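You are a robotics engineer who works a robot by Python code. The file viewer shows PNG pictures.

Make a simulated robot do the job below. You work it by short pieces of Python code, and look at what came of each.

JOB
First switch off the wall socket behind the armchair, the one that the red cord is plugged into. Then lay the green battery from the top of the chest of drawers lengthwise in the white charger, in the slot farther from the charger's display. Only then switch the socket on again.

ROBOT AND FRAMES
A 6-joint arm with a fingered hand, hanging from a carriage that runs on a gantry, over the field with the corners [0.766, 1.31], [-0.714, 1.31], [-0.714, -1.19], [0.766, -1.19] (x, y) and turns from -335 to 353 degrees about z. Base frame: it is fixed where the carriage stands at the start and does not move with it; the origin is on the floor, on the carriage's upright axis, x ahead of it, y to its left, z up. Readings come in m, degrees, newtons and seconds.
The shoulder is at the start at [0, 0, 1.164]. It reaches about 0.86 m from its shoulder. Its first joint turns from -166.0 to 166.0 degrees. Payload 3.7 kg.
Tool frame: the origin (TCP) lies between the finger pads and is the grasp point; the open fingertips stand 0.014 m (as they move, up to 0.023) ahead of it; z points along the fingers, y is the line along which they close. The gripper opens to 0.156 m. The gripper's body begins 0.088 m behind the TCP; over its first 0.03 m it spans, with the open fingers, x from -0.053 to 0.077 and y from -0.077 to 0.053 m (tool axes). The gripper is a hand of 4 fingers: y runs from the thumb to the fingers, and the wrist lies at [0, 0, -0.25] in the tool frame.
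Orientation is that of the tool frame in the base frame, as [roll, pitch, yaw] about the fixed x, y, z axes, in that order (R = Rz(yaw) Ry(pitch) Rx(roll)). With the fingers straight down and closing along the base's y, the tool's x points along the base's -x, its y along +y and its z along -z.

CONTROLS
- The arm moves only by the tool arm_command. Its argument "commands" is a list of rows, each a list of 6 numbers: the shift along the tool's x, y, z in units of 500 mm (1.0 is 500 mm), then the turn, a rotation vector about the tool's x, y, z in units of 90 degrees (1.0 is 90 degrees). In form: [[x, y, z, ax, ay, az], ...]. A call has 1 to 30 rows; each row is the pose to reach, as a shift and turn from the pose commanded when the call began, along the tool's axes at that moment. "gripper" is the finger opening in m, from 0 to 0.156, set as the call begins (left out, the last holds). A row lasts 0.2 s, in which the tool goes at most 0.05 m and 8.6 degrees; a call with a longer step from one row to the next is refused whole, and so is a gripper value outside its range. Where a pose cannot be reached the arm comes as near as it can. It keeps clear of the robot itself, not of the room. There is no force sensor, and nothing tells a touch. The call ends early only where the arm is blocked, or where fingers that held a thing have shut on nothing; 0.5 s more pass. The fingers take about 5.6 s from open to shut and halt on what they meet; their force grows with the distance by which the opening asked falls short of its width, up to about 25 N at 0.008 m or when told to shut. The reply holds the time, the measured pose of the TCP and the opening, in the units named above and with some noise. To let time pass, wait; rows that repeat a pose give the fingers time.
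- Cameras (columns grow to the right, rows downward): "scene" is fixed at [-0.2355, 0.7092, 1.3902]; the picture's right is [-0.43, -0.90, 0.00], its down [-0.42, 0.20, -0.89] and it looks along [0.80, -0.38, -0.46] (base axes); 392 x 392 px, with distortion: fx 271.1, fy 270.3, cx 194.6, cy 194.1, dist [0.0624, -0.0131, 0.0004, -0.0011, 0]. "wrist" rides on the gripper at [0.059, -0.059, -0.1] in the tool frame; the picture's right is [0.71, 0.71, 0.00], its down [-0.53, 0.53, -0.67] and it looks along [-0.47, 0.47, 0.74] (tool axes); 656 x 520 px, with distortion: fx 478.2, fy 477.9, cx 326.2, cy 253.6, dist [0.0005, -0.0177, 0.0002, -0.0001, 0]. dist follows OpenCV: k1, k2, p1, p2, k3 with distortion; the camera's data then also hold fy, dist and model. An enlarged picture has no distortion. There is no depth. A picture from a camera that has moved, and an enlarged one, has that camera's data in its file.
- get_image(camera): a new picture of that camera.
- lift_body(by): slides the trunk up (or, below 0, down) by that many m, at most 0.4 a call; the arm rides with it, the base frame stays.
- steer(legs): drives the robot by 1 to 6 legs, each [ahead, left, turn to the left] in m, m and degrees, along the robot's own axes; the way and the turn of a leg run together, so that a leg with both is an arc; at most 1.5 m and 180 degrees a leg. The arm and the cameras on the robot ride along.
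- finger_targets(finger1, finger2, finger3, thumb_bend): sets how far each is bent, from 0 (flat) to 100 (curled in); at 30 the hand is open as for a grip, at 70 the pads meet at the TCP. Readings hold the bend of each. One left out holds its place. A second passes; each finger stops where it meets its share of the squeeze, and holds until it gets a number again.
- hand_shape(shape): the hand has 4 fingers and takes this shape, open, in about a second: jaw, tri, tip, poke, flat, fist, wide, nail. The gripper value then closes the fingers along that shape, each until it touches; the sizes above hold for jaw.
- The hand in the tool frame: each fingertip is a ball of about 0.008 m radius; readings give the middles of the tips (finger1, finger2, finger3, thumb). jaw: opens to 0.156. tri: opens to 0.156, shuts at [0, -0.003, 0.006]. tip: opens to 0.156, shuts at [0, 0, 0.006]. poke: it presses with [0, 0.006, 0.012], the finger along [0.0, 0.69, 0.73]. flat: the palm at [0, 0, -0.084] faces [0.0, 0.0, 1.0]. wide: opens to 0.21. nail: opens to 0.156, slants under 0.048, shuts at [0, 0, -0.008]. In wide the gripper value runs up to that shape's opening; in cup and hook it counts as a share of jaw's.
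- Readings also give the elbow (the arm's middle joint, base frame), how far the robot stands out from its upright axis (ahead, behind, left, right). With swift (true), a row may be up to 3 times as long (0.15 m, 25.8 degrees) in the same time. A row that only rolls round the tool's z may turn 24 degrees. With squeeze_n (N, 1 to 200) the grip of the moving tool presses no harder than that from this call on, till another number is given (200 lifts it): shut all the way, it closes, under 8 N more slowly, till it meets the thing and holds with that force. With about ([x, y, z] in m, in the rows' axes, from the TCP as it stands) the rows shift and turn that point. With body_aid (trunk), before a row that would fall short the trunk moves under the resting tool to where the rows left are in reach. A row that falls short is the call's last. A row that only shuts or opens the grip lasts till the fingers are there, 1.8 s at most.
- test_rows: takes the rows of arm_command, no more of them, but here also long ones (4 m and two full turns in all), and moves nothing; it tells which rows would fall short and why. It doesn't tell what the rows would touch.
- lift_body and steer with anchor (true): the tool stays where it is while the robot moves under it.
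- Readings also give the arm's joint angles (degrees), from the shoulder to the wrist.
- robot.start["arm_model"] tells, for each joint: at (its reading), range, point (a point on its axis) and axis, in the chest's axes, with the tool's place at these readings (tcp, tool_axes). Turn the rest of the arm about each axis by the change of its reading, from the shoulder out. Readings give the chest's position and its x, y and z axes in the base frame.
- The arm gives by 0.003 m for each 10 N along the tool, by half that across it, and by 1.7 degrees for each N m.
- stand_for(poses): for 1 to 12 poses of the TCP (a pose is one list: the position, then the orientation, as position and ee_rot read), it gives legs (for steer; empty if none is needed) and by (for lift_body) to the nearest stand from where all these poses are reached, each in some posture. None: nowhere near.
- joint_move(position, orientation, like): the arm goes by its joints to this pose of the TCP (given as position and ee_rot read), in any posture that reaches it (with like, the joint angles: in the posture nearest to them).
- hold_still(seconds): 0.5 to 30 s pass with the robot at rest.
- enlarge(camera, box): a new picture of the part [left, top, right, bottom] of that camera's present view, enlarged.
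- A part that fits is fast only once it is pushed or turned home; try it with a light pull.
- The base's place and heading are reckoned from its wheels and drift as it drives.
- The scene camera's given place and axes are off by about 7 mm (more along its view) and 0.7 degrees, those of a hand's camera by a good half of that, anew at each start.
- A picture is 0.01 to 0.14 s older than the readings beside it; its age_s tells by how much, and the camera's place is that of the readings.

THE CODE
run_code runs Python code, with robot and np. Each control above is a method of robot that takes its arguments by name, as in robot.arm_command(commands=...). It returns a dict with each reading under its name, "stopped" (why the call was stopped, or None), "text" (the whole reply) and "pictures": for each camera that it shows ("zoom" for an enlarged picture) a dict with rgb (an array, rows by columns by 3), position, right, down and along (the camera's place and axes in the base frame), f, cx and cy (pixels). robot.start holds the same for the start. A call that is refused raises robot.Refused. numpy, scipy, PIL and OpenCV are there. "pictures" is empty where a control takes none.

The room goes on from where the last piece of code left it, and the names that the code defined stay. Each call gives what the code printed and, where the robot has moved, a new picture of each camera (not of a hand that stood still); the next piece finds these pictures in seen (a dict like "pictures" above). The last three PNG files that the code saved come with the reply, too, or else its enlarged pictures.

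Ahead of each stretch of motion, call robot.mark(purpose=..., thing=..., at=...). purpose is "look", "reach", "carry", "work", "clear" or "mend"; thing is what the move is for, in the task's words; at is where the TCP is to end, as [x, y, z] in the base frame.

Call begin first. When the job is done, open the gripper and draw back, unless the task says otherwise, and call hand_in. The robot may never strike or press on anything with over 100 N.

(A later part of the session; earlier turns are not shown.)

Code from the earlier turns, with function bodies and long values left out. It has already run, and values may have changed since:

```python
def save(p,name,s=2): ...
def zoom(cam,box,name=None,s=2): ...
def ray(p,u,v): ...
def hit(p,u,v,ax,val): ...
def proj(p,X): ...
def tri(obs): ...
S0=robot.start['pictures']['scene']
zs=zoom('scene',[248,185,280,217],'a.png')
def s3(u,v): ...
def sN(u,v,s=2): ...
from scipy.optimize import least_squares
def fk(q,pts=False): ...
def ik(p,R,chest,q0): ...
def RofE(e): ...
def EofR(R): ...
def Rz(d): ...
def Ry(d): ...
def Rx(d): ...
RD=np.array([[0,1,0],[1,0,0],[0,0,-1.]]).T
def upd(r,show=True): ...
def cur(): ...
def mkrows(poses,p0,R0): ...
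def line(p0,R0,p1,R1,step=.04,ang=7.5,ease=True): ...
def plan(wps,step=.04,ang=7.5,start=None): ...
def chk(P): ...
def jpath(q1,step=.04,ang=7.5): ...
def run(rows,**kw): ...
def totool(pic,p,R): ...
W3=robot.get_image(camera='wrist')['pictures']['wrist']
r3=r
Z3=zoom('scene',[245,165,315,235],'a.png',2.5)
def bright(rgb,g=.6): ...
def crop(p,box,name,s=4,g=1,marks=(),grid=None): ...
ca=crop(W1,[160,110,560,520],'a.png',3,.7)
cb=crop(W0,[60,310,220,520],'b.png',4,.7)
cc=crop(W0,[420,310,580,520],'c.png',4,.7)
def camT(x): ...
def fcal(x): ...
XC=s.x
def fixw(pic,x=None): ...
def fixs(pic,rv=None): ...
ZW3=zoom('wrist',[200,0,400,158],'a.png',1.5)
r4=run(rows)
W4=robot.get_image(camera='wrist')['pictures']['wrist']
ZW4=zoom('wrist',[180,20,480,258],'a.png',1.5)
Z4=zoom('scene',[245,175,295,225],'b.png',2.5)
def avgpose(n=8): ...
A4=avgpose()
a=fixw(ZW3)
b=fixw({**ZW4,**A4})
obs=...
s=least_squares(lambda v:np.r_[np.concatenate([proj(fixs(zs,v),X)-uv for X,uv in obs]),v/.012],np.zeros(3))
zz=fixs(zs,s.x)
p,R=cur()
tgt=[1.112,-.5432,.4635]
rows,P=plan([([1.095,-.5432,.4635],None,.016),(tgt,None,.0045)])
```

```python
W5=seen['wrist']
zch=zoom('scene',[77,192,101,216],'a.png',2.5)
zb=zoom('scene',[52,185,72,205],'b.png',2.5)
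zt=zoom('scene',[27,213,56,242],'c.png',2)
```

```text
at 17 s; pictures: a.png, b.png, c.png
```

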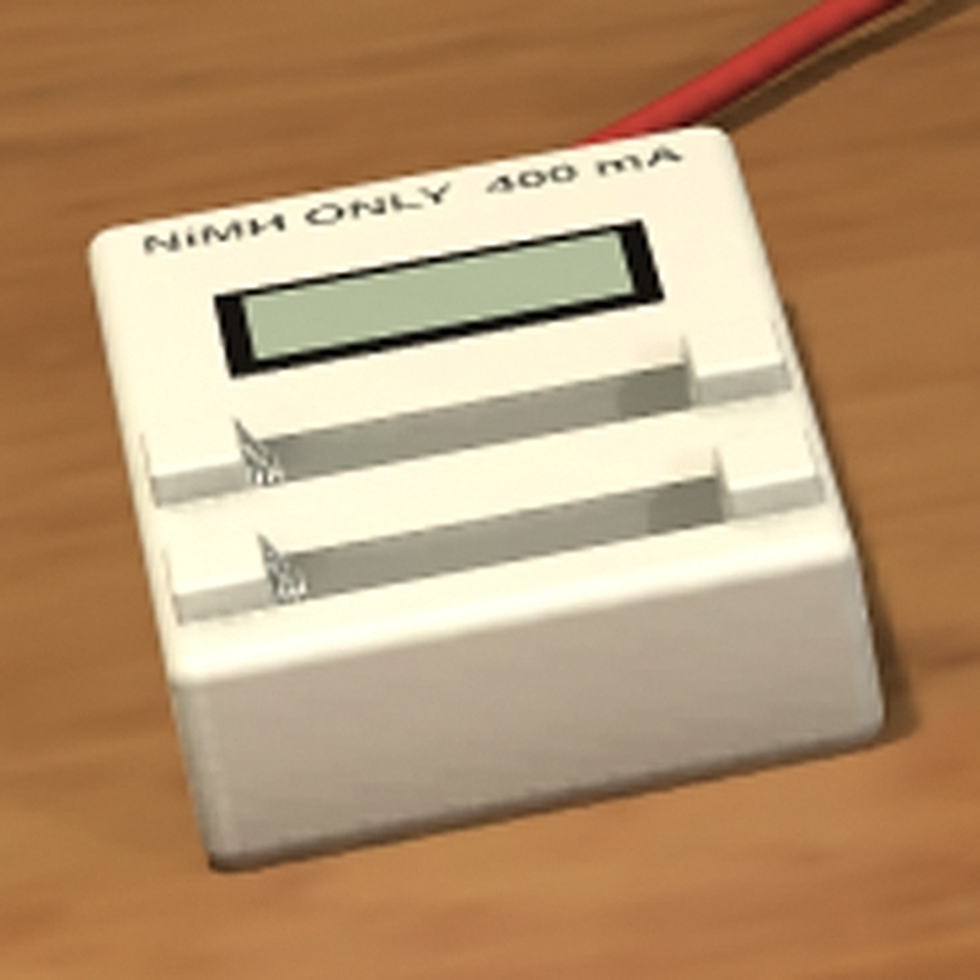

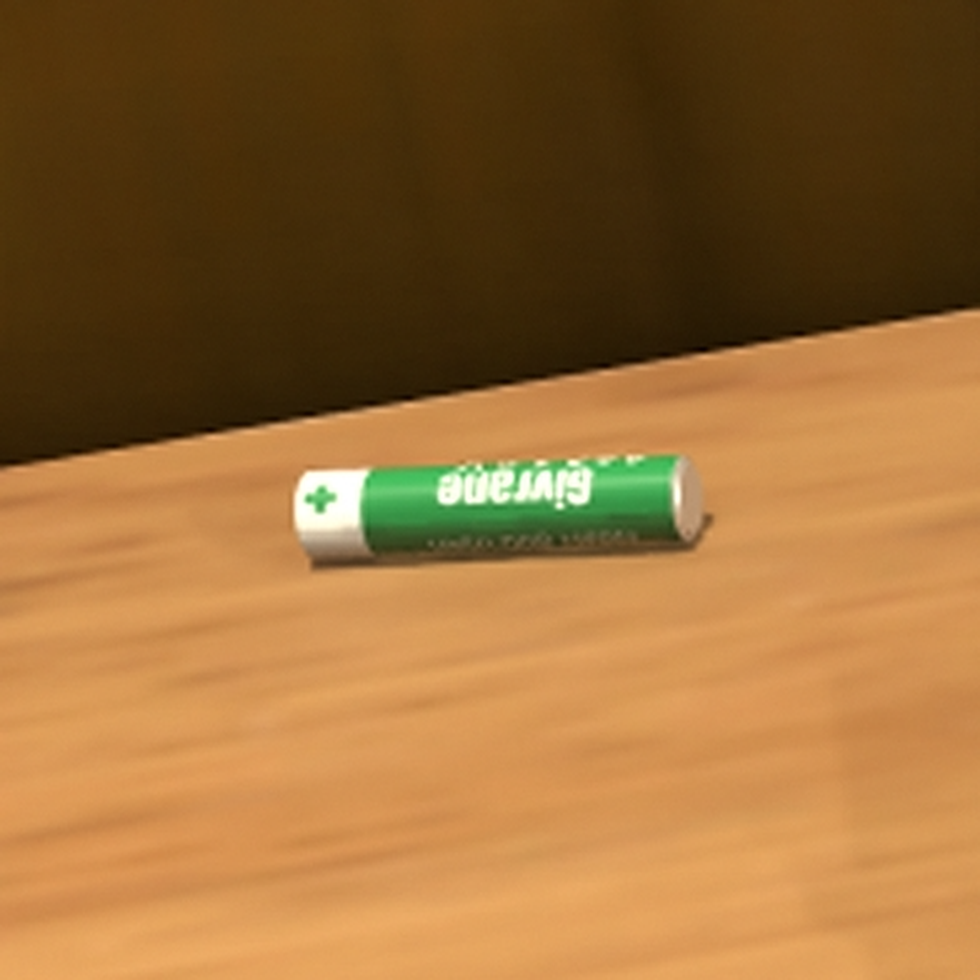

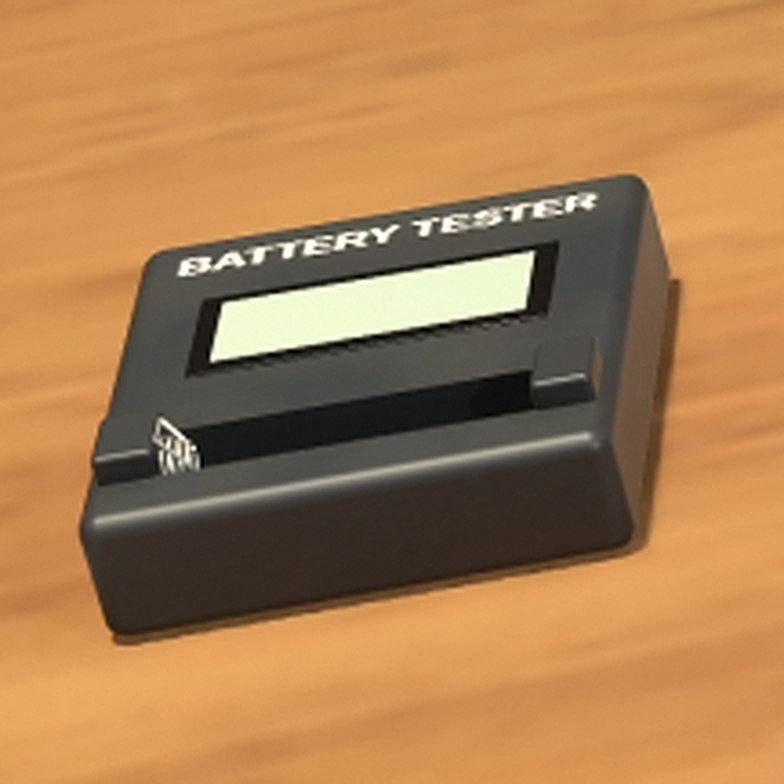

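```python
def fixs6(pic,x=None):
    x=XS if x is None else x
    d=fixs(pic,x[3:]);d['position']=pic['position']+x[:3];return d
def tipw(r,i): return np.array(r['position'])+RofE(r['ee_rot'])@np.array(r['fingertips'][i])
SOBS=[(zs,X,uv,.002) for X,uv in obs]+[(Z3,tipw(r3,3),sN(548,486,2.5),.002),(Z4,tipw(r4,3),sN(581,535,2.5),.002),
 (S0,tipw(robot.start,0),s3(1107,864),.002),(S0,tipw(robot.start,1),s3(1001,839),.002),(S0,tipw(robot.start,2),s3(994,783),.002),
 (S0,[.5097,-.1197,.4813],s3(848,799),.01)]
def fs(x): return np.r_[np.concatenate([(proj(fixs6(p,x),X)-uv)/p['f']*np.linalg.norm(X-p['position'])/sg for p,X,uv,sg in SOBS]),x[:3]/.007,x[3:]/.012]
s=least_squares(fs,np.zeros(6));XS=s.x;print(XS[:3],np.degrees(XS[3:]),s.fun.round(1))
S=fixs6(S0)
print('wall',hit(S,*s3(402,868),2,0),'chestfoot',hit(S,*s3(413,1057),2,0))
for Z in (.77,.78,.79,.80):
    a=hit(fixs6(zb),*sN(303,514,2.5),2,Z+.005);b=hit(fixs6(zb),*sN(688,499,2.5),2,Z+.005)
    print(Z,'corners',hit(S,*s3(328,556),2,Z),hit(S,*s3(387,687),2,Z),'batt',a,b,np.linalg.norm(a-b).round(4),np.degrees(np.arctan2(*(a-b)[[1,0]])).round(1))
    print('   slot',hit(fixs6(zch),*sN(268,585,2.5),2,Z+.026),hit(fixs6(zch),*sN(724,497,2.5),2,Z+.026))
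print('chair top',hit(S,*s3(712,452),0,1.02),hit(S,*s3(430,487),0,1.02))
```

```text
[ 0.0005 -0.0006 -0.0039] [-0.7397 -0.6674  0.4031] [-0.1  0.8  0.3  0.3  0.6  0.9  0.8  0.6 -1.4 -1.7 -0.3 -1.7 -1.3  0.4
  1.  -0.3  0.6  0.6  0.1 -0.1  0.1 -0.1 -0.6 -1.1 -1.   0.6]
wall [1.1458 0.495  0.    ] chestfoot [0.7165 0.579  0.    ]
0.77 corners [1.1563 0.5545 0.77  ] [0.6995 0.5555 0.77  ] batt [1.1208 0.8007 0.775 ] [1.1058 0.7581 0.775 ] 0.0452 70.7
   slot [0.9153 0.6995 0.796 ] [0.9154 0.6517 0.796 ]
0.78 corners [1.1337 0.557  0.78  ] [0.6843 0.5579 0.78  ] batt [1.0986 0.7992 0.785 ] [1.0839 0.7573 0.785 ] 0.0445 70.7
   slot [0.8958 0.6997 0.806 ] [0.8959 0.6527 0.806 ]
0.79 corners [1.1112 0.5595 0.79  ] [0.6691 0.5604 0.79  ] batt [1.0764 0.7977 0.795 ] [1.0619 0.7564 0.795 ] 0.0437 70.7
   slot [0.8763 0.6998 0.816 ] [0.8764 0.6536 0.816 ]
0.8 corners [1.0886 0.562  0.8   ] [0.654  0.5629 0.8   ] batt [1.0542 0.7962 0.805 ] [1.04   0.7556 0.805 ] 0.043 70.7
   slot [0.8568 0.7    0.826 ] [0.8569 0.6546 0.826 ]
chair top [ 1.02   -0.1543  0.9115] [1.02   0.3954 0.9225]
at 17 s; pictures: none, as the robot has not moved
```

```python
tgt=[.905,-.66,.465];Rtr=Rz(-15)@Ry(-28)@RD
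p,R=cur()
rows,P=plan([(p+[-.03,0,0],None,.016),(tgt,Rtr,.035)],ang=8);chk(P)
robot.mark(purpose='clear',thing='wall socket switch',at=tgt)
r6=run(rows)
zoff=zoom('scene',[248,185,280,217],'a.png',2)
zc2=zoom('scene',[70,185,110,225],'b.png',1.5)
```

```text
[ 1.0955 -0.5426  0.4636] [  6. -10.   0.  90. -19. -10.  -3.] 0.0
[ 1.0805 -0.5426  0.4636] [  7. -12.   0.  92. -20. -10.  -3.] 0.0
[ 1.0554 -0.5594  0.4638] [  7. -17.   0. 101. -17. -20.  -0.] 0.0
[ 1.0304 -0.5761  0.464 ] [  7. -20.   0. 109. -14. -30.   3.] 0.0
[ 1.0053 -0.5929  0.4642] [  7. -22.   0. 115. -11. -40.   4.] 0.0
[ 0.9802 -0.6097  0.4644] [  7. -24.   0. 121.  -9. -50.   5.] 0.0
[ 0.9551 -0.6265  0.4646] [  8. -25.   0. 125.  -5. -60.   5.] 0.0
[ 0.9301 -0.6432  0.4648] [  5. -25.   0. 129.   6. -70.  -0.] 0.0
[ 0.905 -0.66   0.465] [ 31. -21.   0. 132. -47. -80.  33.] 0.0
NOT RUN would fall short: row 9 (row 9: the arm can't take that pose from this posture; short by 0.018 m and 4.0 degrees; another posture of the arm reaches the last pose; with body_aid the robot looks for a place from which the rows are in reach)
fingertips at the last pose, as now bent (base frame): [[0.898, -0.633, 0.494], [0.912, -0.661, 0.505], [0.886, -0.677, 0.494], [0.909, -0.66, 0.46]]
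Traceback (most recent call last):
  File "code21", line 5, in <module>
    r6=run(rows)
  File "code7", line 11, in run
    if 'would fall short: row' in t: print('NOT RUN',t); raise RuntimeError('short')
                                                         ^^^^^^^^^^^^^^^^^^^^^^^^^^^
RuntimeError: short
at 17 s; pictures: scene, wrist
```

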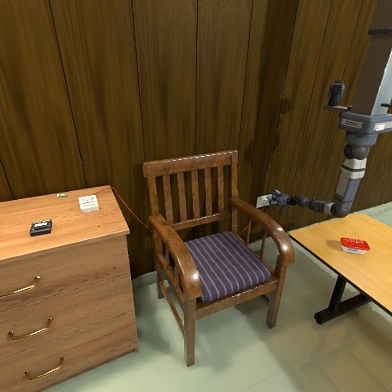

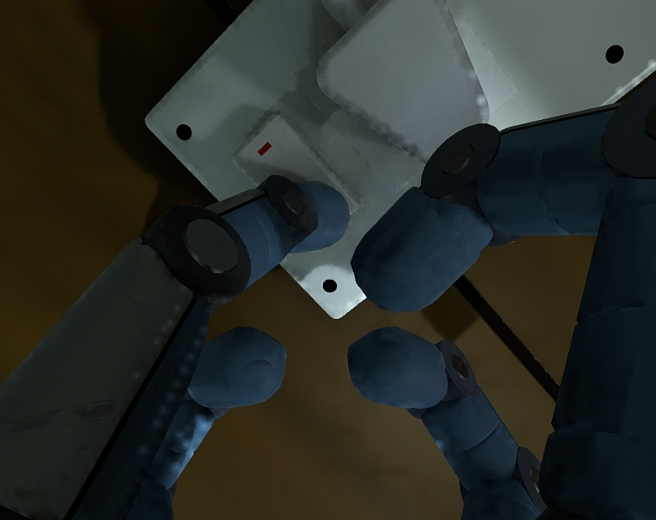

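```python
tgt=[.91,-.6575,.455];Rtr=Rz(-12)@Ry(-34)@RD
p,R=cur()
rows,P=plan([(p+[-.03,0,0],None,.016),(tgt,Rtr,.035)],ang=8);chk(P)
robot.mark(purpose='clear',thing='wall socket switch',at=tgt)
r6=run(rows)
zoff=zoom('scene',[248,185,280,217],'a.png',2)
zc2=zoom('scene',[70,185,110,225],'b.png',1.5)
```

```text
[ 1.0955 -0.5426  0.4636] [  6. -10.   0.  90. -19. -10.  -3.] 0.0
[ 1.0805 -0.5426  0.4636] [  7. -12.   0.  92. -20. -10.  -3.] 0.0
[ 1.0521 -0.5617  0.4622] [  7. -17.   0. 101. -17. -20.  -0.] 0.0
[ 1.0237 -0.5809  0.4607] [  8. -21.   0. 109. -14. -29.   2.] 0.0
[ 0.9952 -0.6     0.4593] [  9. -24.   0. 115. -12. -39.   3.] 0.0
[ 0.9668 -0.6192  0.4579] [ 10. -26.   0. 121. -10. -48.   4.] 0.0
[ 0.9384 -0.6383  0.4564] [ 12. -27.   0. 125.  -7. -58.   3.] 0.0
[ 0.91   -0.6575  0.455 ] [ 12. -28.   0. 129.   0. -67.  -0.] 0.0
{'stopped': None, 'clock': 18.6, 'position': [0.9093, -0.6559, 0.4546], 'ee_rot': [145.7, 0.0, 78.0], 'grip_width': 0.0001, 'bend': [76.0, 76.0, 76.0, 90.0], 'joint angles': [10.3, -28.1, 0.0, 128.7, 2.1, -66.3, -0.5], 'robot x, y, heading': [0.6351, -0.5985, -0.0], 'chest position': [0.6365, -0.6003, 0.9637]}
fingertips: [[0.0227, -0.0001, -0.0321], [0.0, 0.023, -0.0315], [-0.0231, -0.0004, -0.0322], [-0.0001, 0.0002, 0.0056]]
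at 19 s; pictures: scene, wrist, a.png, b.png
```

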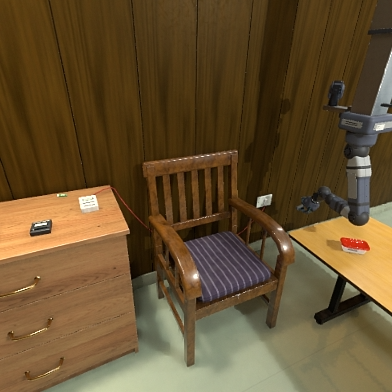

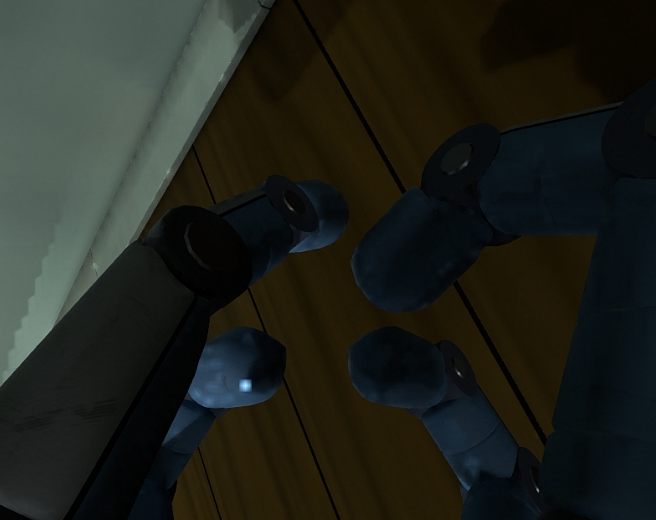

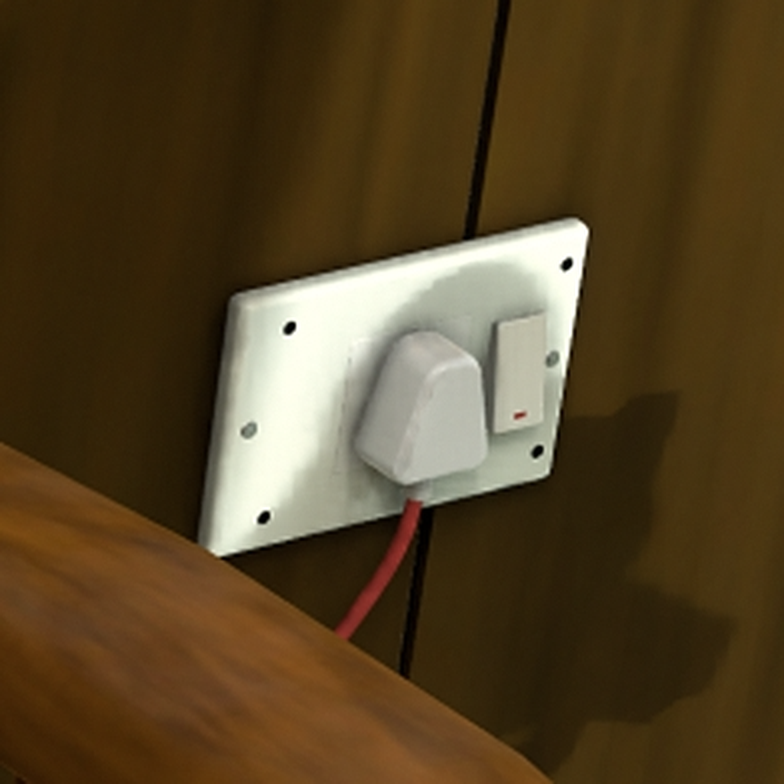

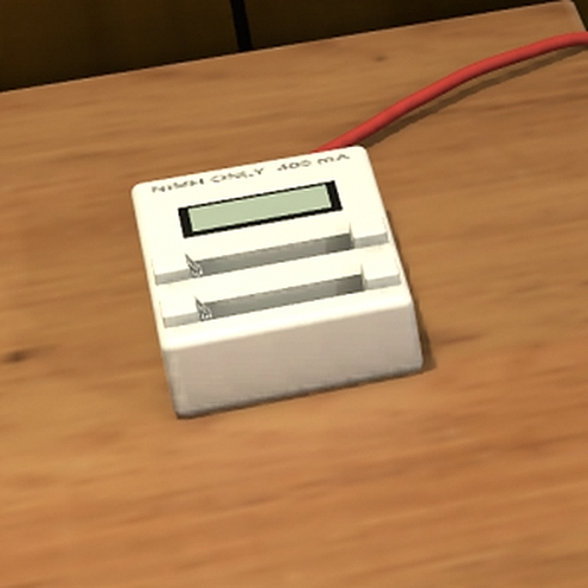

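```python
robot.mark(purpose='reach',thing='green battery',at=[.994,.832,1.015])
upd(robot.lift_body(by=.4));r=upd(robot.lift_body(by=.16))
assert r['position'][2]>1.0
r7=upd(robot.steer(legs=[[.085,1.488,0]]));print(r7['text'])
W7=robot.get_image(camera='wrist')['pictures']['wrist']
Z7=zoom('scene',[0,100,130,230],'a.png',2.5)
for i in range(4): print((proj(fixs6(Z7),tipw(r7,i))+.5)*2.5)
```

```text
{'stopped': None, 'clock': 24.1, 'position': [0.9117, -0.6567, 0.8533], 'ee_rot': [145.8, 0.2, 77.8], 'grip_width': 0.0001, 'bend': [76.0, 76.0, 76.0, 90.0], 'joint angles': [8.8, -28.0, 0.0, 128.4, 4.8, -66.3, -1.8], 'robot x, y, heading': [0.6351, -0.5985, -0.0], 'chest position': [0.6372, -0.5988, 1.3641]}
{'stopped': None, 'clock': 26.6, 'position': [0.9114, -0.6563, 1.0156], 'ee_rot': [145.8, 0.2, 77.8], 'grip_width': 0.0001, 'bend': [76.0, 76.0, 76.0, 90.0], 'joint angles': [8.7, -28.0, 0.0, 128.5, 5.0, -66.3, -1.9], 'robot x, y, heading': [0.6351, -0.5985, -0.0], 'chest position': [0.638, -0.5994, 1.5246]}
{'stopped': None, 'clock': 34.0, 'position': [0.9868, 0.8347, 1.0147], 'ee_rot': [145.7, 0.2, 78.7], 'grip_width': 0.0001, 'bend': [76.0, 76.0, 76.0, 90.0], 'joint angles': [8.7, -27.9, 0.0, 128.6, 5.0, -66.4, -2.0], 'robot x, y, heading': [0.7163, 0.8899, 0.7], 'chest position': [0.7132, 0.8886, 1.5246]}
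clock: 34.0
position: [0.9868, 0.8347, 1.0147]
ee_rot: [145.7, 0.2, 78.7]
grip_width: 0.0001
shape: poke
bend: [76.0, 76.0, 76.0, 90.0]
fingertips: [[0.0227, -0.0001, -0.0321], [0.0, 0.023, -0.0315], [-0.0231, -0.0004, -0.0322], [-0.0001, 0.0002, 0.0056]]
joint angles: [8.7, -27.9, 0.0, 128.6, 5.0, -66.4, -2.0]
elbow: [0.5858, 0.9084, 1.2091]
trunk travel left (down, up): [-0.591, 0.088]
robot x, y, heading: [0.7163, 0.8899, 0.7]
stands out: [0.319, 0.189, 0.094, 0.136]
chest position: [0.7132, 0.8886, 1.5246]
chest axes: [[0.9999, 0.0138, 0.0], [-0.0138, 0.9999, -0.0001], [0.0, 0.0001, 1.0]]
[194.2296 404.1527]
[245.681  366.9076]
[290.1205 398.0862]
[267.9431 443.7645]
at 34 s; pictures: scene, wrist, a.png
```

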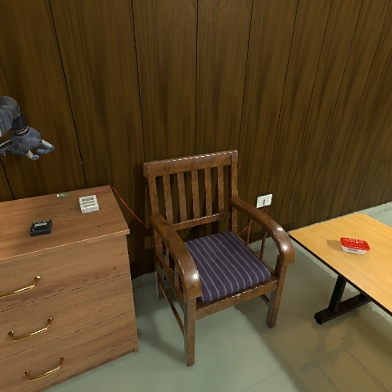

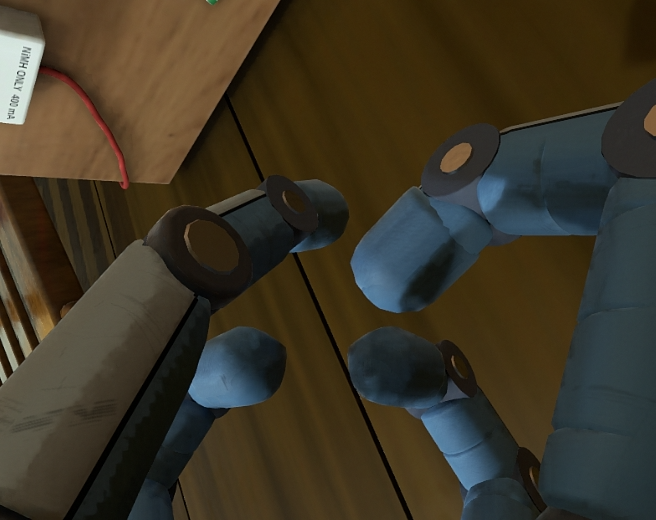

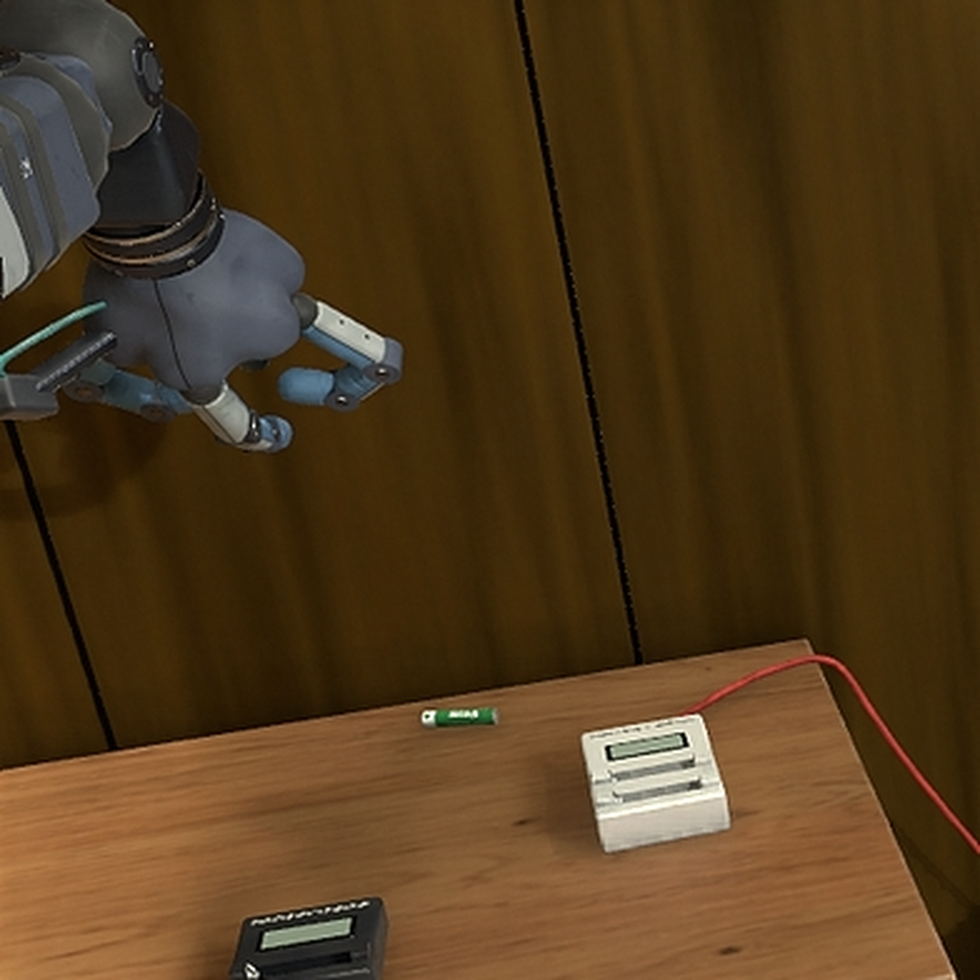

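```python
ob7=[(tipw(r7,3),sN(277,432,2.5)),(tipw(r7,2),sN(295,385,2.5))]
s=least_squares(lambda v:np.r_[np.concatenate([proj(fixs6(Z7,XS+np.r_[v,0,0,0]),X)-uv for X,uv in ob7]),v/.01],np.zeros(3));print(s.x,s.fun)
XS2=XS+np.r_[s.x,0,0,0];z7=fixs6(Z7,XS2);w7=fixw(W7)
print('corner',tri([(w7,169.5,183.5),(z7,*sN(806,640,2.5))]))
print('batt -end',tri([(w7,212,0),(z7,*sN(494,714,2.5))]))
print('charger back right top',tri([(w7,23,123),(z7,*sN(702,715,2.5))]))
print('charger back left top',tri([(w7,44,41),(z7,*sN(583,732,2.5))]))
def plane(p,a,b):
    o,d1=ray(p,*a);o,d2=ray(p,*b);n=np.cross(d1,d2);return o,n/np.linalg.norm(n)
o,n=plane(z7,sN(520,0,2.5),sN(638,660,2.5))
for uv in ((228,98),(296,256),(410,518)):
    a,d=ray(w7,*uv);print('seam',a+d*((o-a)@n)/(d@n))
for Z in (.78,.79,.80):
    a=hit(fixs6(zb,XS2),*sN(303,514,2.5),2,Z+.005);b=hit(fixs6(zb,XS2),*sN(688,499,2.5),2,Z+.005);print(Z,a,b)
```

```text
[-0.0023  0.0046 -0.0053] [-0.9006 -0.1741  0.8354  0.2551 -0.2272  0.4609 -0.5251]
corner (array([1.1252, 0.5609, 0.7785]), [np.float64(0.0014693339728654073), np.float64(0.0014693339728653677)])
batt -end (array([1.0728, 0.7618, 0.7868]), [np.float64(0.0011166740201699519), np.float64(0.001116674020169892)])
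charger back right top (array([0.9814, 0.6448, 0.8035]), [np.float64(0.0007411886363736394), np.float64(0.0007411886363738138)])
charger back left top (array([0.9806, 0.7137, 0.806 ]), [np.float64(2.2285505254273655e-05), np.float64(2.228550525449059e-05)])
seam [1.1396 0.6708 0.7695]
seam [1.1394 0.6694 0.9323]
seam [1.1401 0.6677 1.1251]
0.78 [1.0847 0.803  0.785 ] [1.0701 0.7614 0.785 ]
0.79 [1.0625 0.8015 0.795 ] [1.0481 0.7606 0.795 ]
0.8 [1.0403 0.8    0.805 ] [1.0262 0.7598 0.805 ]
at 34 s; pictures: none, as the robot has not moved
```

```python
Rg=Rz(-19.3)@Ry(-12)@RD;tgt=[1.025,.80,.885]
robot.mark(purpose='reach',thing='green battery',at=tgt)
rows,P=plan([(tgt,Rg)],step=.012,ang=3);chk(P[::3])
r=upd(robot.hand_shape(shape='nail'));print(r['fingertips'])
r8=run(rows,gripper=.024)
```

```text
[0.9884 0.8333 1.0093] [  9. -27.   0. 127.   4. -67.  -2.] 0.0
[0.9979 0.8246 0.9769] [ 11. -22.   0. 120.   3. -70.  -1.] 0.0
[1.0075 0.8159 0.9444] [ 12. -16.   0. 111.   3. -73.   0.] 0.0
[1.017  0.8072 0.912 ] [ 13. -10.   0. 100.   4. -74.   1.] 0.0
[1.025 0.8   0.885] [ 14.  -4.   0.  90.   4. -74.   1.] 0.0
{'stopped': None, 'clock': 34.9, 'position': [0.9868, 0.8349, 1.0147], 'ee_rot': [145.7, 0.2, 78.7], 'grip_width': 0.1497, 'bend': [11.0, 32.0, 10.0, 32.0], 'joint angles': [8.7, -27.9, 0.0, 128.6, 5.0, -66.5, -1.9], 'robot x, y, heading': [0.7163, 0.8901, 0.7], 'chest position': [0.7132, 0.8888, 1.5246]}
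[[0.1077, 0.0006, -0.0064], [-0.0002, 0.0824, 0.0071], [-0.1089, -0.0004, -0.0054], [0.0, -0.0854, 0.0063]]
{'stopped': None, 'clock': 38.1, 'position': [1.0248, 0.8013, 0.8847], 'ee_rot': [168.0, -0.1, 70.8], 'grip_width': 0.0238, 'bend': [5.0, 71.0, 6.0, 57.0], 'joint angles': [15.1, -4.3, 0.0, 90.3, 3.4, -74.0, 1.6], 'robot x, y, heading': [0.7163, 0.8901, 0.7], 'chest position': [0.7132, 0.8888, 1.5246]}
fingertips: [[0.1126, -0.0004, -0.0096], [0.0, 0.0172, -0.0077], [-0.1132, 0.0001, -0.0104], [0.0001, -0.0203, -0.0092]]
at 38 s; pictures: scene, wrist
```

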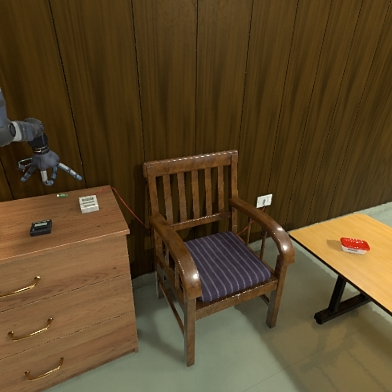

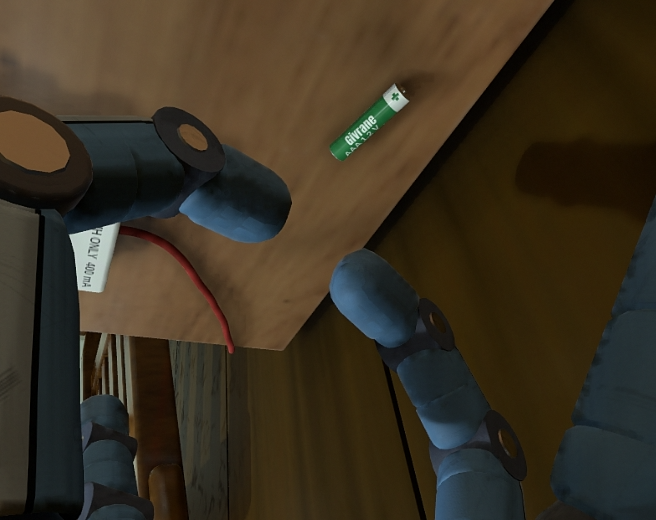

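```python
r8=upd(robot.get_image(camera='wrist'),False) if False else r8
g=robot.get_image(camera='wrist');print(g['text']);W8=g['pictures']['wrist']
ZW8=zoom('wrist',[300,65,440,176],'a.png',1.5)
Z8=zoom('scene',[10,130,110,230],'b.png',2.5)
c8=crop(W8,[130,60,560,520],'c.png',2,.6,marks=[(*proj(camT(XC),t),478*.008/np.linalg.norm(np.array(t)-camT(XC)['position'])) for t in r8['fingertips'][1::2]])
w8=fixw(W8)
print('corner',tri([(w7,169.5,183.5),(w8,283,350.5)]),tri([(z7,*sN(806,640,2.5)),(w8,283,350.5)]))
print('charger corner',tri([(w7,23,123),(w8,102,291)]))
print('f2 distal',hit(camT(XC),436,321,0,.0087),'f2 mid',hit(camT(XC),508,442,0,.0097))
print('th distal',hit(camT(XC),193,138,0,.0087),'th mid',hit(camT(XC),27,143,0,.0097))
print('cord',[hit(w8,*u,2,.784) for u in ((125,231),(160,241),(190,268),(215,305))])
```

```text
taken
corner (array([1.1214, 0.5655, 0.7833]), [np.float64(0.0011495966751608213), np.float64(0.0011495966751610214)]) (array([1.1221, 0.5616, 0.7794]), [np.float64(0.0008719922288960964), np.float64(0.0008719922288960979)])
charger corner (array([0.9799, 0.6485, 0.8072]), [np.float64(0.0008256243298582743), np.float64(0.0008256243298580896)])
f2 distal [ 0.0087  0.0364 -0.0153] f2 mid [ 0.0097  0.0572 -0.0424]
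th distal [ 0.0087 -0.0417 -0.0157] th mid [ 0.0097 -0.0612 -0.0435]
cord [array([0.9847, 0.6742, 0.784 ]), array([1.0034, 0.6713, 0.784 ]), array([1.0247, 0.6521, 0.784 ]), array([1.0498, 0.6176, 0.784 ])]
at 38 s; pictures: a.png, b.png, c.png
```

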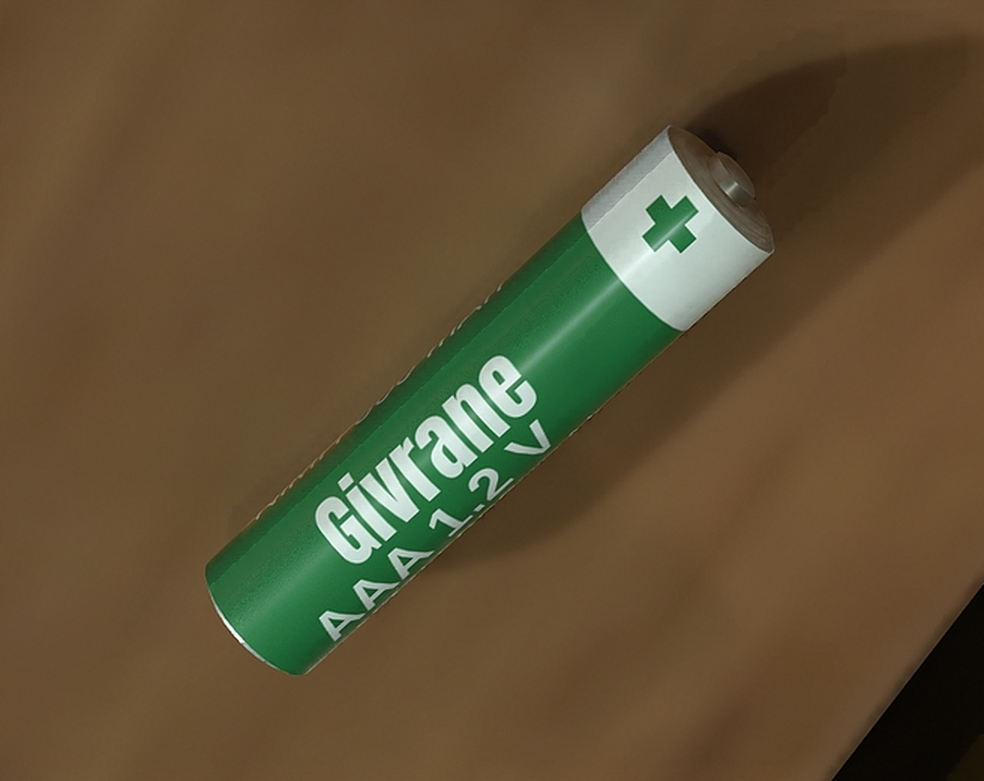

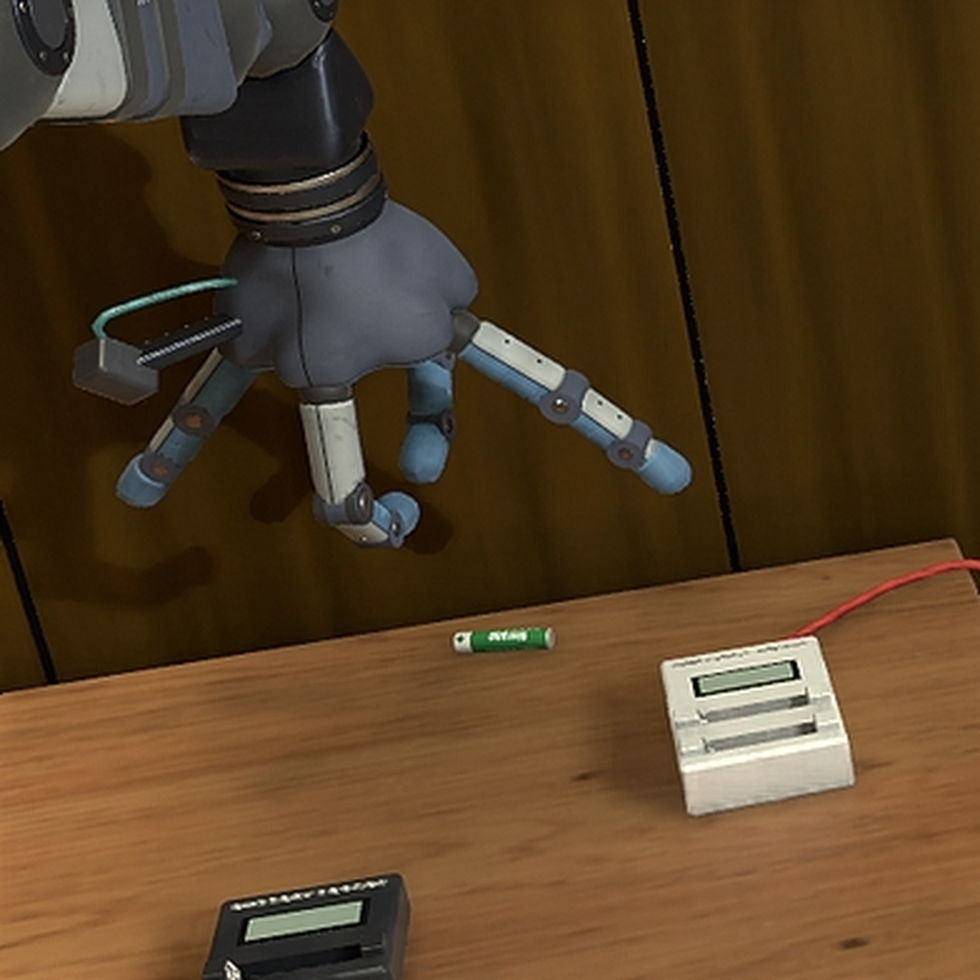

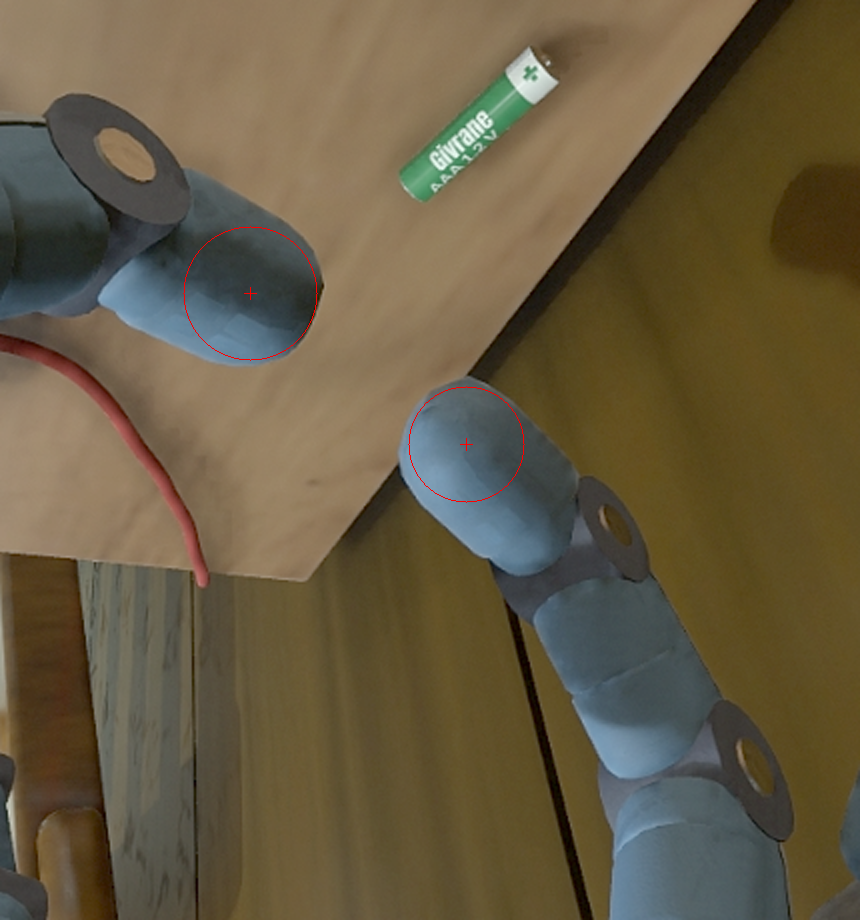

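```python
ZF=zoom('wrist',[170,110,470,370]);crop(ZF,[0,0,656,600],'a.png',2,.55)
ZS=zoom('scene',[32,160,62,190]);crop(ZS,[0,0,392,392],'b.png',2,.6)
zw8=fixw(ZW8)
for Z in (.779,.781,.783,.785):
    a=hit(zw8,*sN(721.5,187,1.5),2,Z+.00525);b=hit(zw8,*sN(254,623,1.5),2,Z+.00525);n_=hit(zw8,*sN(735,176,1.5),2,Z+.00525)
    d1=ray(zw8,*sN(669,125,1.5))[1];d2=ray(zw8,*sN(774,249,1.5))[1]
    print(Z,a,b,(a+b)/2,'len',np.linalg.norm(a-b).round(4),np.linalg.norm(n_-b).round(4),'dia',(np.arccos(d1@d2)*np.linalg.norm(a-zw8['position'])).round(5),np.degrees(np.arctan2(*(a-b)[[1,0]])).round(1))
o,n=plane(w7,(228,98),(410,518))
for uv in ((386,368),(418,518)):
    a,d=ray(w8,*uv);print('seam w7/w8',a+d*((o-a)@n)/(d@n))
o,n=plane(z7,sN(520,0,2.5),sN(638,660,2.5))
for uv in ((386,368),(418,518)):
    a,d=ray(w8,*uv);print('seam scene/w8',a+d*((o-a)@n)/(d@n))
print('back edge',hit(w8,283,350.5,2,.781),hit(w8,554,0,2,.781))
for i in range(4): print((proj(fixs6(Z8,XS2),tipw(r8,i))+.5)*2.5)
```

```text
0.779 [1.0825 0.8005 0.7843] [1.0696 0.7592 0.7843] [1.0761 0.7798 0.7843] len 0.0433 0.0444 dia 0.01028 72.8
0.781 [1.0813 0.8014 0.7863] [1.0686 0.7605 0.7863] [1.075  0.7809 0.7863] len 0.0429 0.0439 dia 0.01017 72.8
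0.783 [1.0801 0.8023 0.7883] [1.0676 0.7618 0.7883] [1.0738 0.782  0.7883] len 0.0424 0.0434 dia 0.01006 72.8
0.785 [1.0789 0.8031 0.7903] [1.0665 0.7631 0.7903] [1.0727 0.7831 0.7903] len 0.0419 0.043 dia 0.00995 72.8
seam w7/w8 [1.1256 0.6844 0.8579]
seam w7/w8 [1.1146 0.695  0.9341]
seam scene/w8 [1.1366 0.6702 0.8497]
seam scene/w8 [1.134  0.6696 0.9292]
back edge [1.1217 0.5628 0.781 ] [1.1214 0.8584 0.781 ]
[145.6622 493.0911]
[422.5373 465.2824]
[670.2567 473.7517]
[396.3543 511.2529]
at 38 s; pictures: a.png, b.png
```

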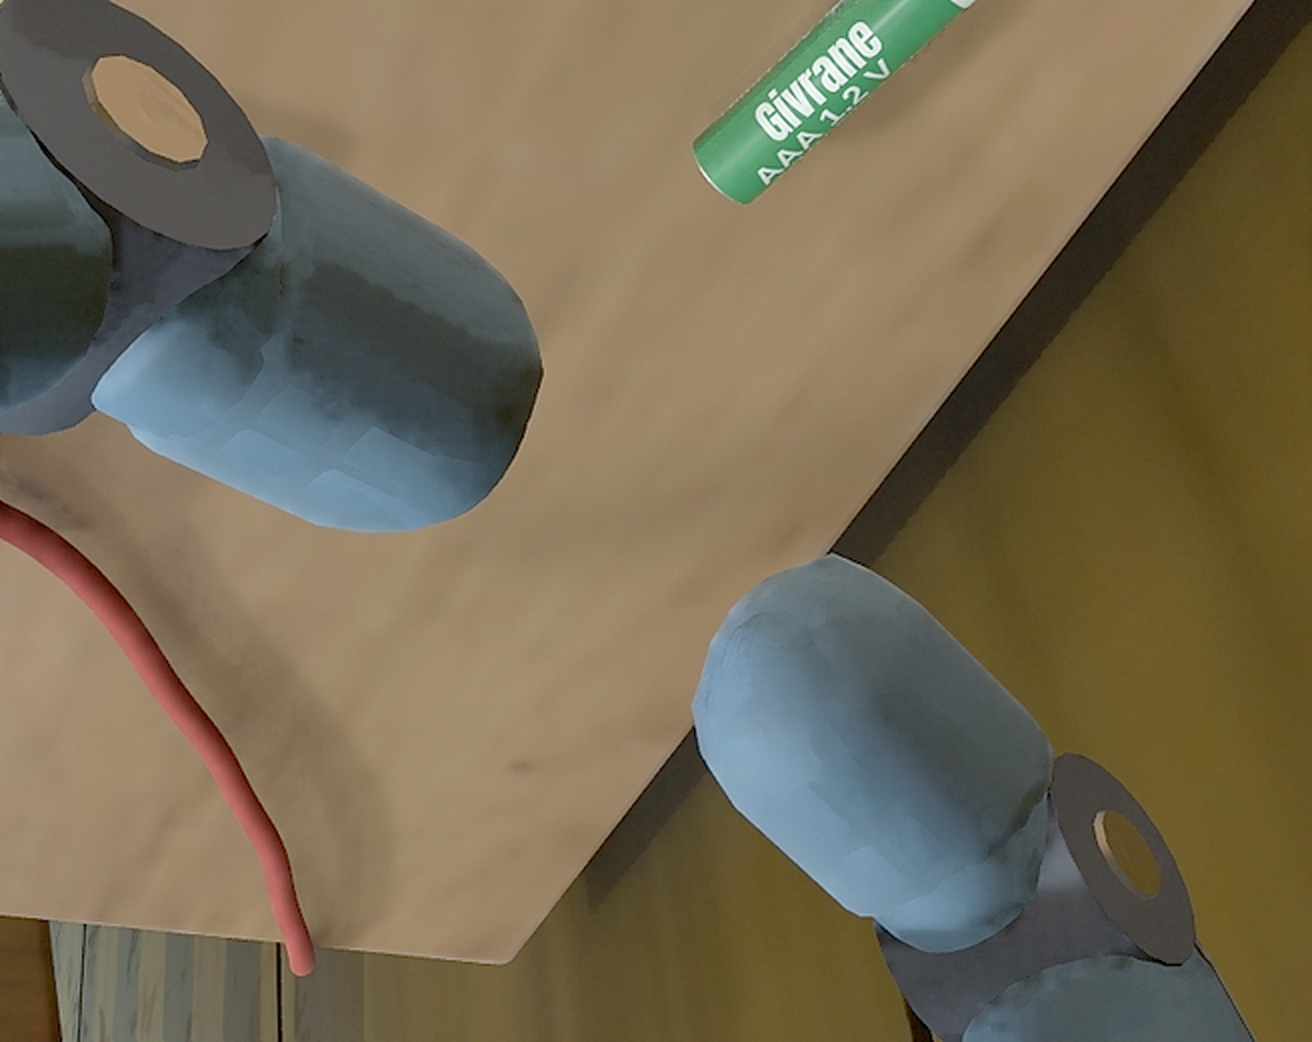

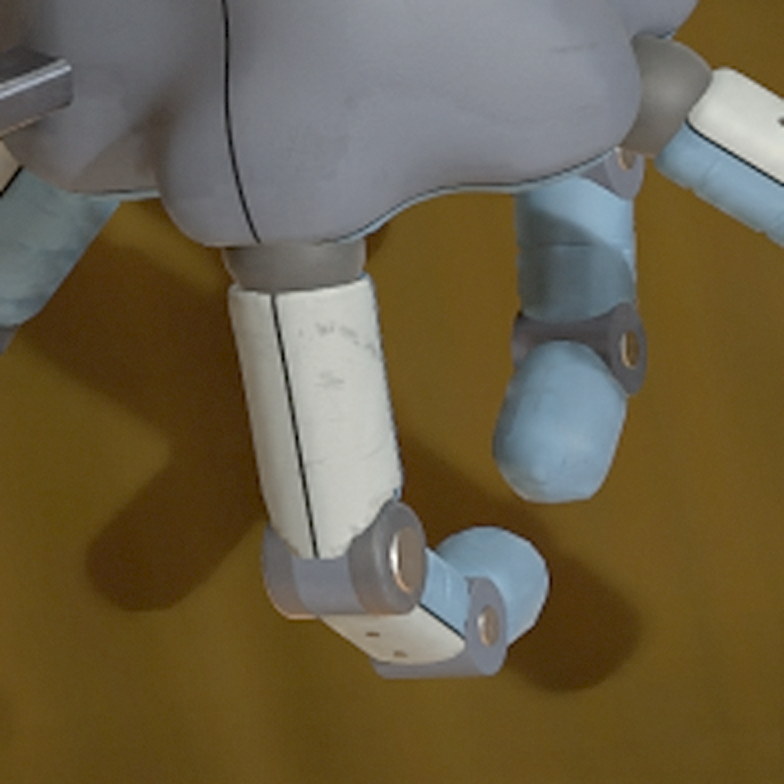

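```python
def toolcam(z):
    c=camT(XC);d={k:z[k] for k in ('f','cx','cy','rgb')}
    for k in ('fy','dist'):
        if k in z: d[k]=z[k]
    for k in ('position','right','down','along'): d[k]=c[k]
    return d
zf=toolcam(ZF)
for x in (-.005,-.003,0,.003,.005):
    print(x,'thumb',hit(zf,*sN(542,372),0,x),hit(zf,*sN(522,300),0,x),'f2',hit(zf,*sN(830,553),0,x),hit(zf,*sN(693,705),0,x))
print('pins',hit(zf,*sN(149,108),0,.0087),hit(zf,*sN(1132,852),0,.0087))
p,R=cur();zs_=totool(fixs6(ZS,XS2),p,R)
print([(proj(zs_,t)+.5)*2 for t in r8['fingertips'][1::2]],(proj(zs_,[.0087,.0364,-.0153])+.5)*2,(proj(zs_,[.0087,-.0417,-.0157])+.5)*2, zs_['f']*2/np.linalg.norm(zs_['position'])/1000, -zs_['position']/np.linalg.norm(zs_['position']))
c=camT(XC)
print('poke thumb',hit(c,*ca(396,268),0,.0087),hit(c,*ca(150,400),0,.0097))
print('open f2',hit(c,*cc(412,318),0,.0087),hit(c,*cb(145,686),1,-.0097))
```

```text
-0.005 thumb [-0.005  -0.0058  0.0113] [-0.005  -0.0082  0.0178] f2 [-0.005   0.025   0.0165] [-0.005   0.0092 -0.0112]
-0.003 thumb [-0.003  -0.0073  0.0078] [-0.003  -0.0097  0.0141] f2 [-0.003   0.0225  0.0129] [-0.003   0.0072 -0.0139]
0 thumb [ 0.     -0.0097  0.0027] [ 0.     -0.0119  0.0087] f2 [0.     0.0187 0.0075] [ 0.      0.0042 -0.018 ]
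0.003 thumb [ 0.003  -0.012  -0.0025] [ 0.003  -0.0141  0.0032] f2 [0.003  0.0149 0.0021] [ 0.003   0.0011 -0.0222]
0.005 thumb [ 0.005  -0.0135 -0.006 ] [ 0.005  -0.0156 -0.0005] f2 [ 0.005   0.0124 -0.0015] [ 0.005  -0.0009 -0.0249]
pins [ 0.0087 -0.0417 -0.0153] [ 0.0087  0.0377 -0.015 ]
[array([554.3329, 452.1183]), array([484.0589, 575.5012])] [521.4885 352.6106] [376.9173 622.81  ] 5.277377320434261 [0.366  0.7609 0.5358]
poke thumb [ 0.0087 -0.0165 -0.011 ] [ 0.0097 -0.0331 -0.0404]
open f2 [ 0.0087  0.0814 -0.0164] [-0.0693 -0.0097 -0.0484]
at 38 s; pictures: none, as the robot has not moved
```

```python
Rg=Rz(-17.5)@Ry(-2)@RD;tgt=[1.068,.7825,.825]
robot.mark(purpose='reach',thing='green battery',at=tgt)
rows,P=plan([(tgt,Rg)],step=.007,ang=3);chk(P[::3])
print(robot.test_rows(commands=rows)['text'])
r=upd(robot.hand_shape(shape='tip'));print(r['fingertips'])
r9=run(rows,gripper=.021)
W9=robot.get_image(camera='wrist')['pictures']['wrist']
ZW9=zoom('wrist',[200,60,480,282]);crop(ZW9,[0,0,656,600],'a.png',2,.7)
Z9=zoom('scene',[40,165,85,210]);crop(Z9,[0,0,392,392],'b.png',2.5,.7)
```

```text
[1.0268 0.8004 0.882 ] [ 14.  -4.   0.  89.   3. -74.   2.] 0.0
[1.0385 0.7953 0.8657] [ 15.   1.   0.  80.   2. -73.   2.] 0.0
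[1.0503 0.7902 0.8494] [ 16.   7.   0.  71.   1. -71.   2.] 0.0
[1.0621 0.7851 0.8331] [ 16.  13.   0.  59.   0. -68.   1.] 0.0
every row is in reach
fingertips at the last pose, as now bent (base frame): [[1.102, 0.889, 0.834], [1.085, 0.776, 0.834], [1.034, 0.674, 0.836], [1.049, 0.788, 0.833]]
{'stopped': None, 'clock': 39.0, 'position': [1.0247, 0.8013, 0.8849], 'ee_rot': [168.0, -0.1, 70.8], 'grip_width': 0.1512, 'bend': [0.0, 31.0, 0.0, 32.0], 'joint angles': [15.1, -4.3, 0.0, 90.4, 3.4, -74.0, 1.6], 'robot x, y, heading': [0.7163, 0.8901, 0.7], 'chest position': [0.7132, 0.8888, 1.5246]}
[[0.1144, 0.0004, -0.0116], [0.0002, 0.0847, 0.0061], [-0.1154, -0.0003, -0.0126], [0.0001, -0.084, 0.0074]]
{'stopped': None, 'clock': 41.9, 'position': [1.0684, 0.7816, 0.8254], 'ee_rot': [178.2, 0.1, 72.7], 'grip_width': 0.0219, 'bend': [7.0, 70.0, 7.0, 64.0], 'joint angles': [17.5, 16.6, 0.0, 51.3, 0.1, -66.1, 0.5], 'robot x, y, heading': [0.7163, 0.8901, 0.7], 'chest position': [0.7132, 0.8888, 1.5246]}
fingertips: [[0.1138, -0.0005, -0.0098], [0.0002, 0.0101, 0.0025], [-0.1118, 0.0007, -0.0104], [-0.0003, -0.0157, 0.0035]]
at 42 s; pictures: scene, wrist, a.png, b.png
```

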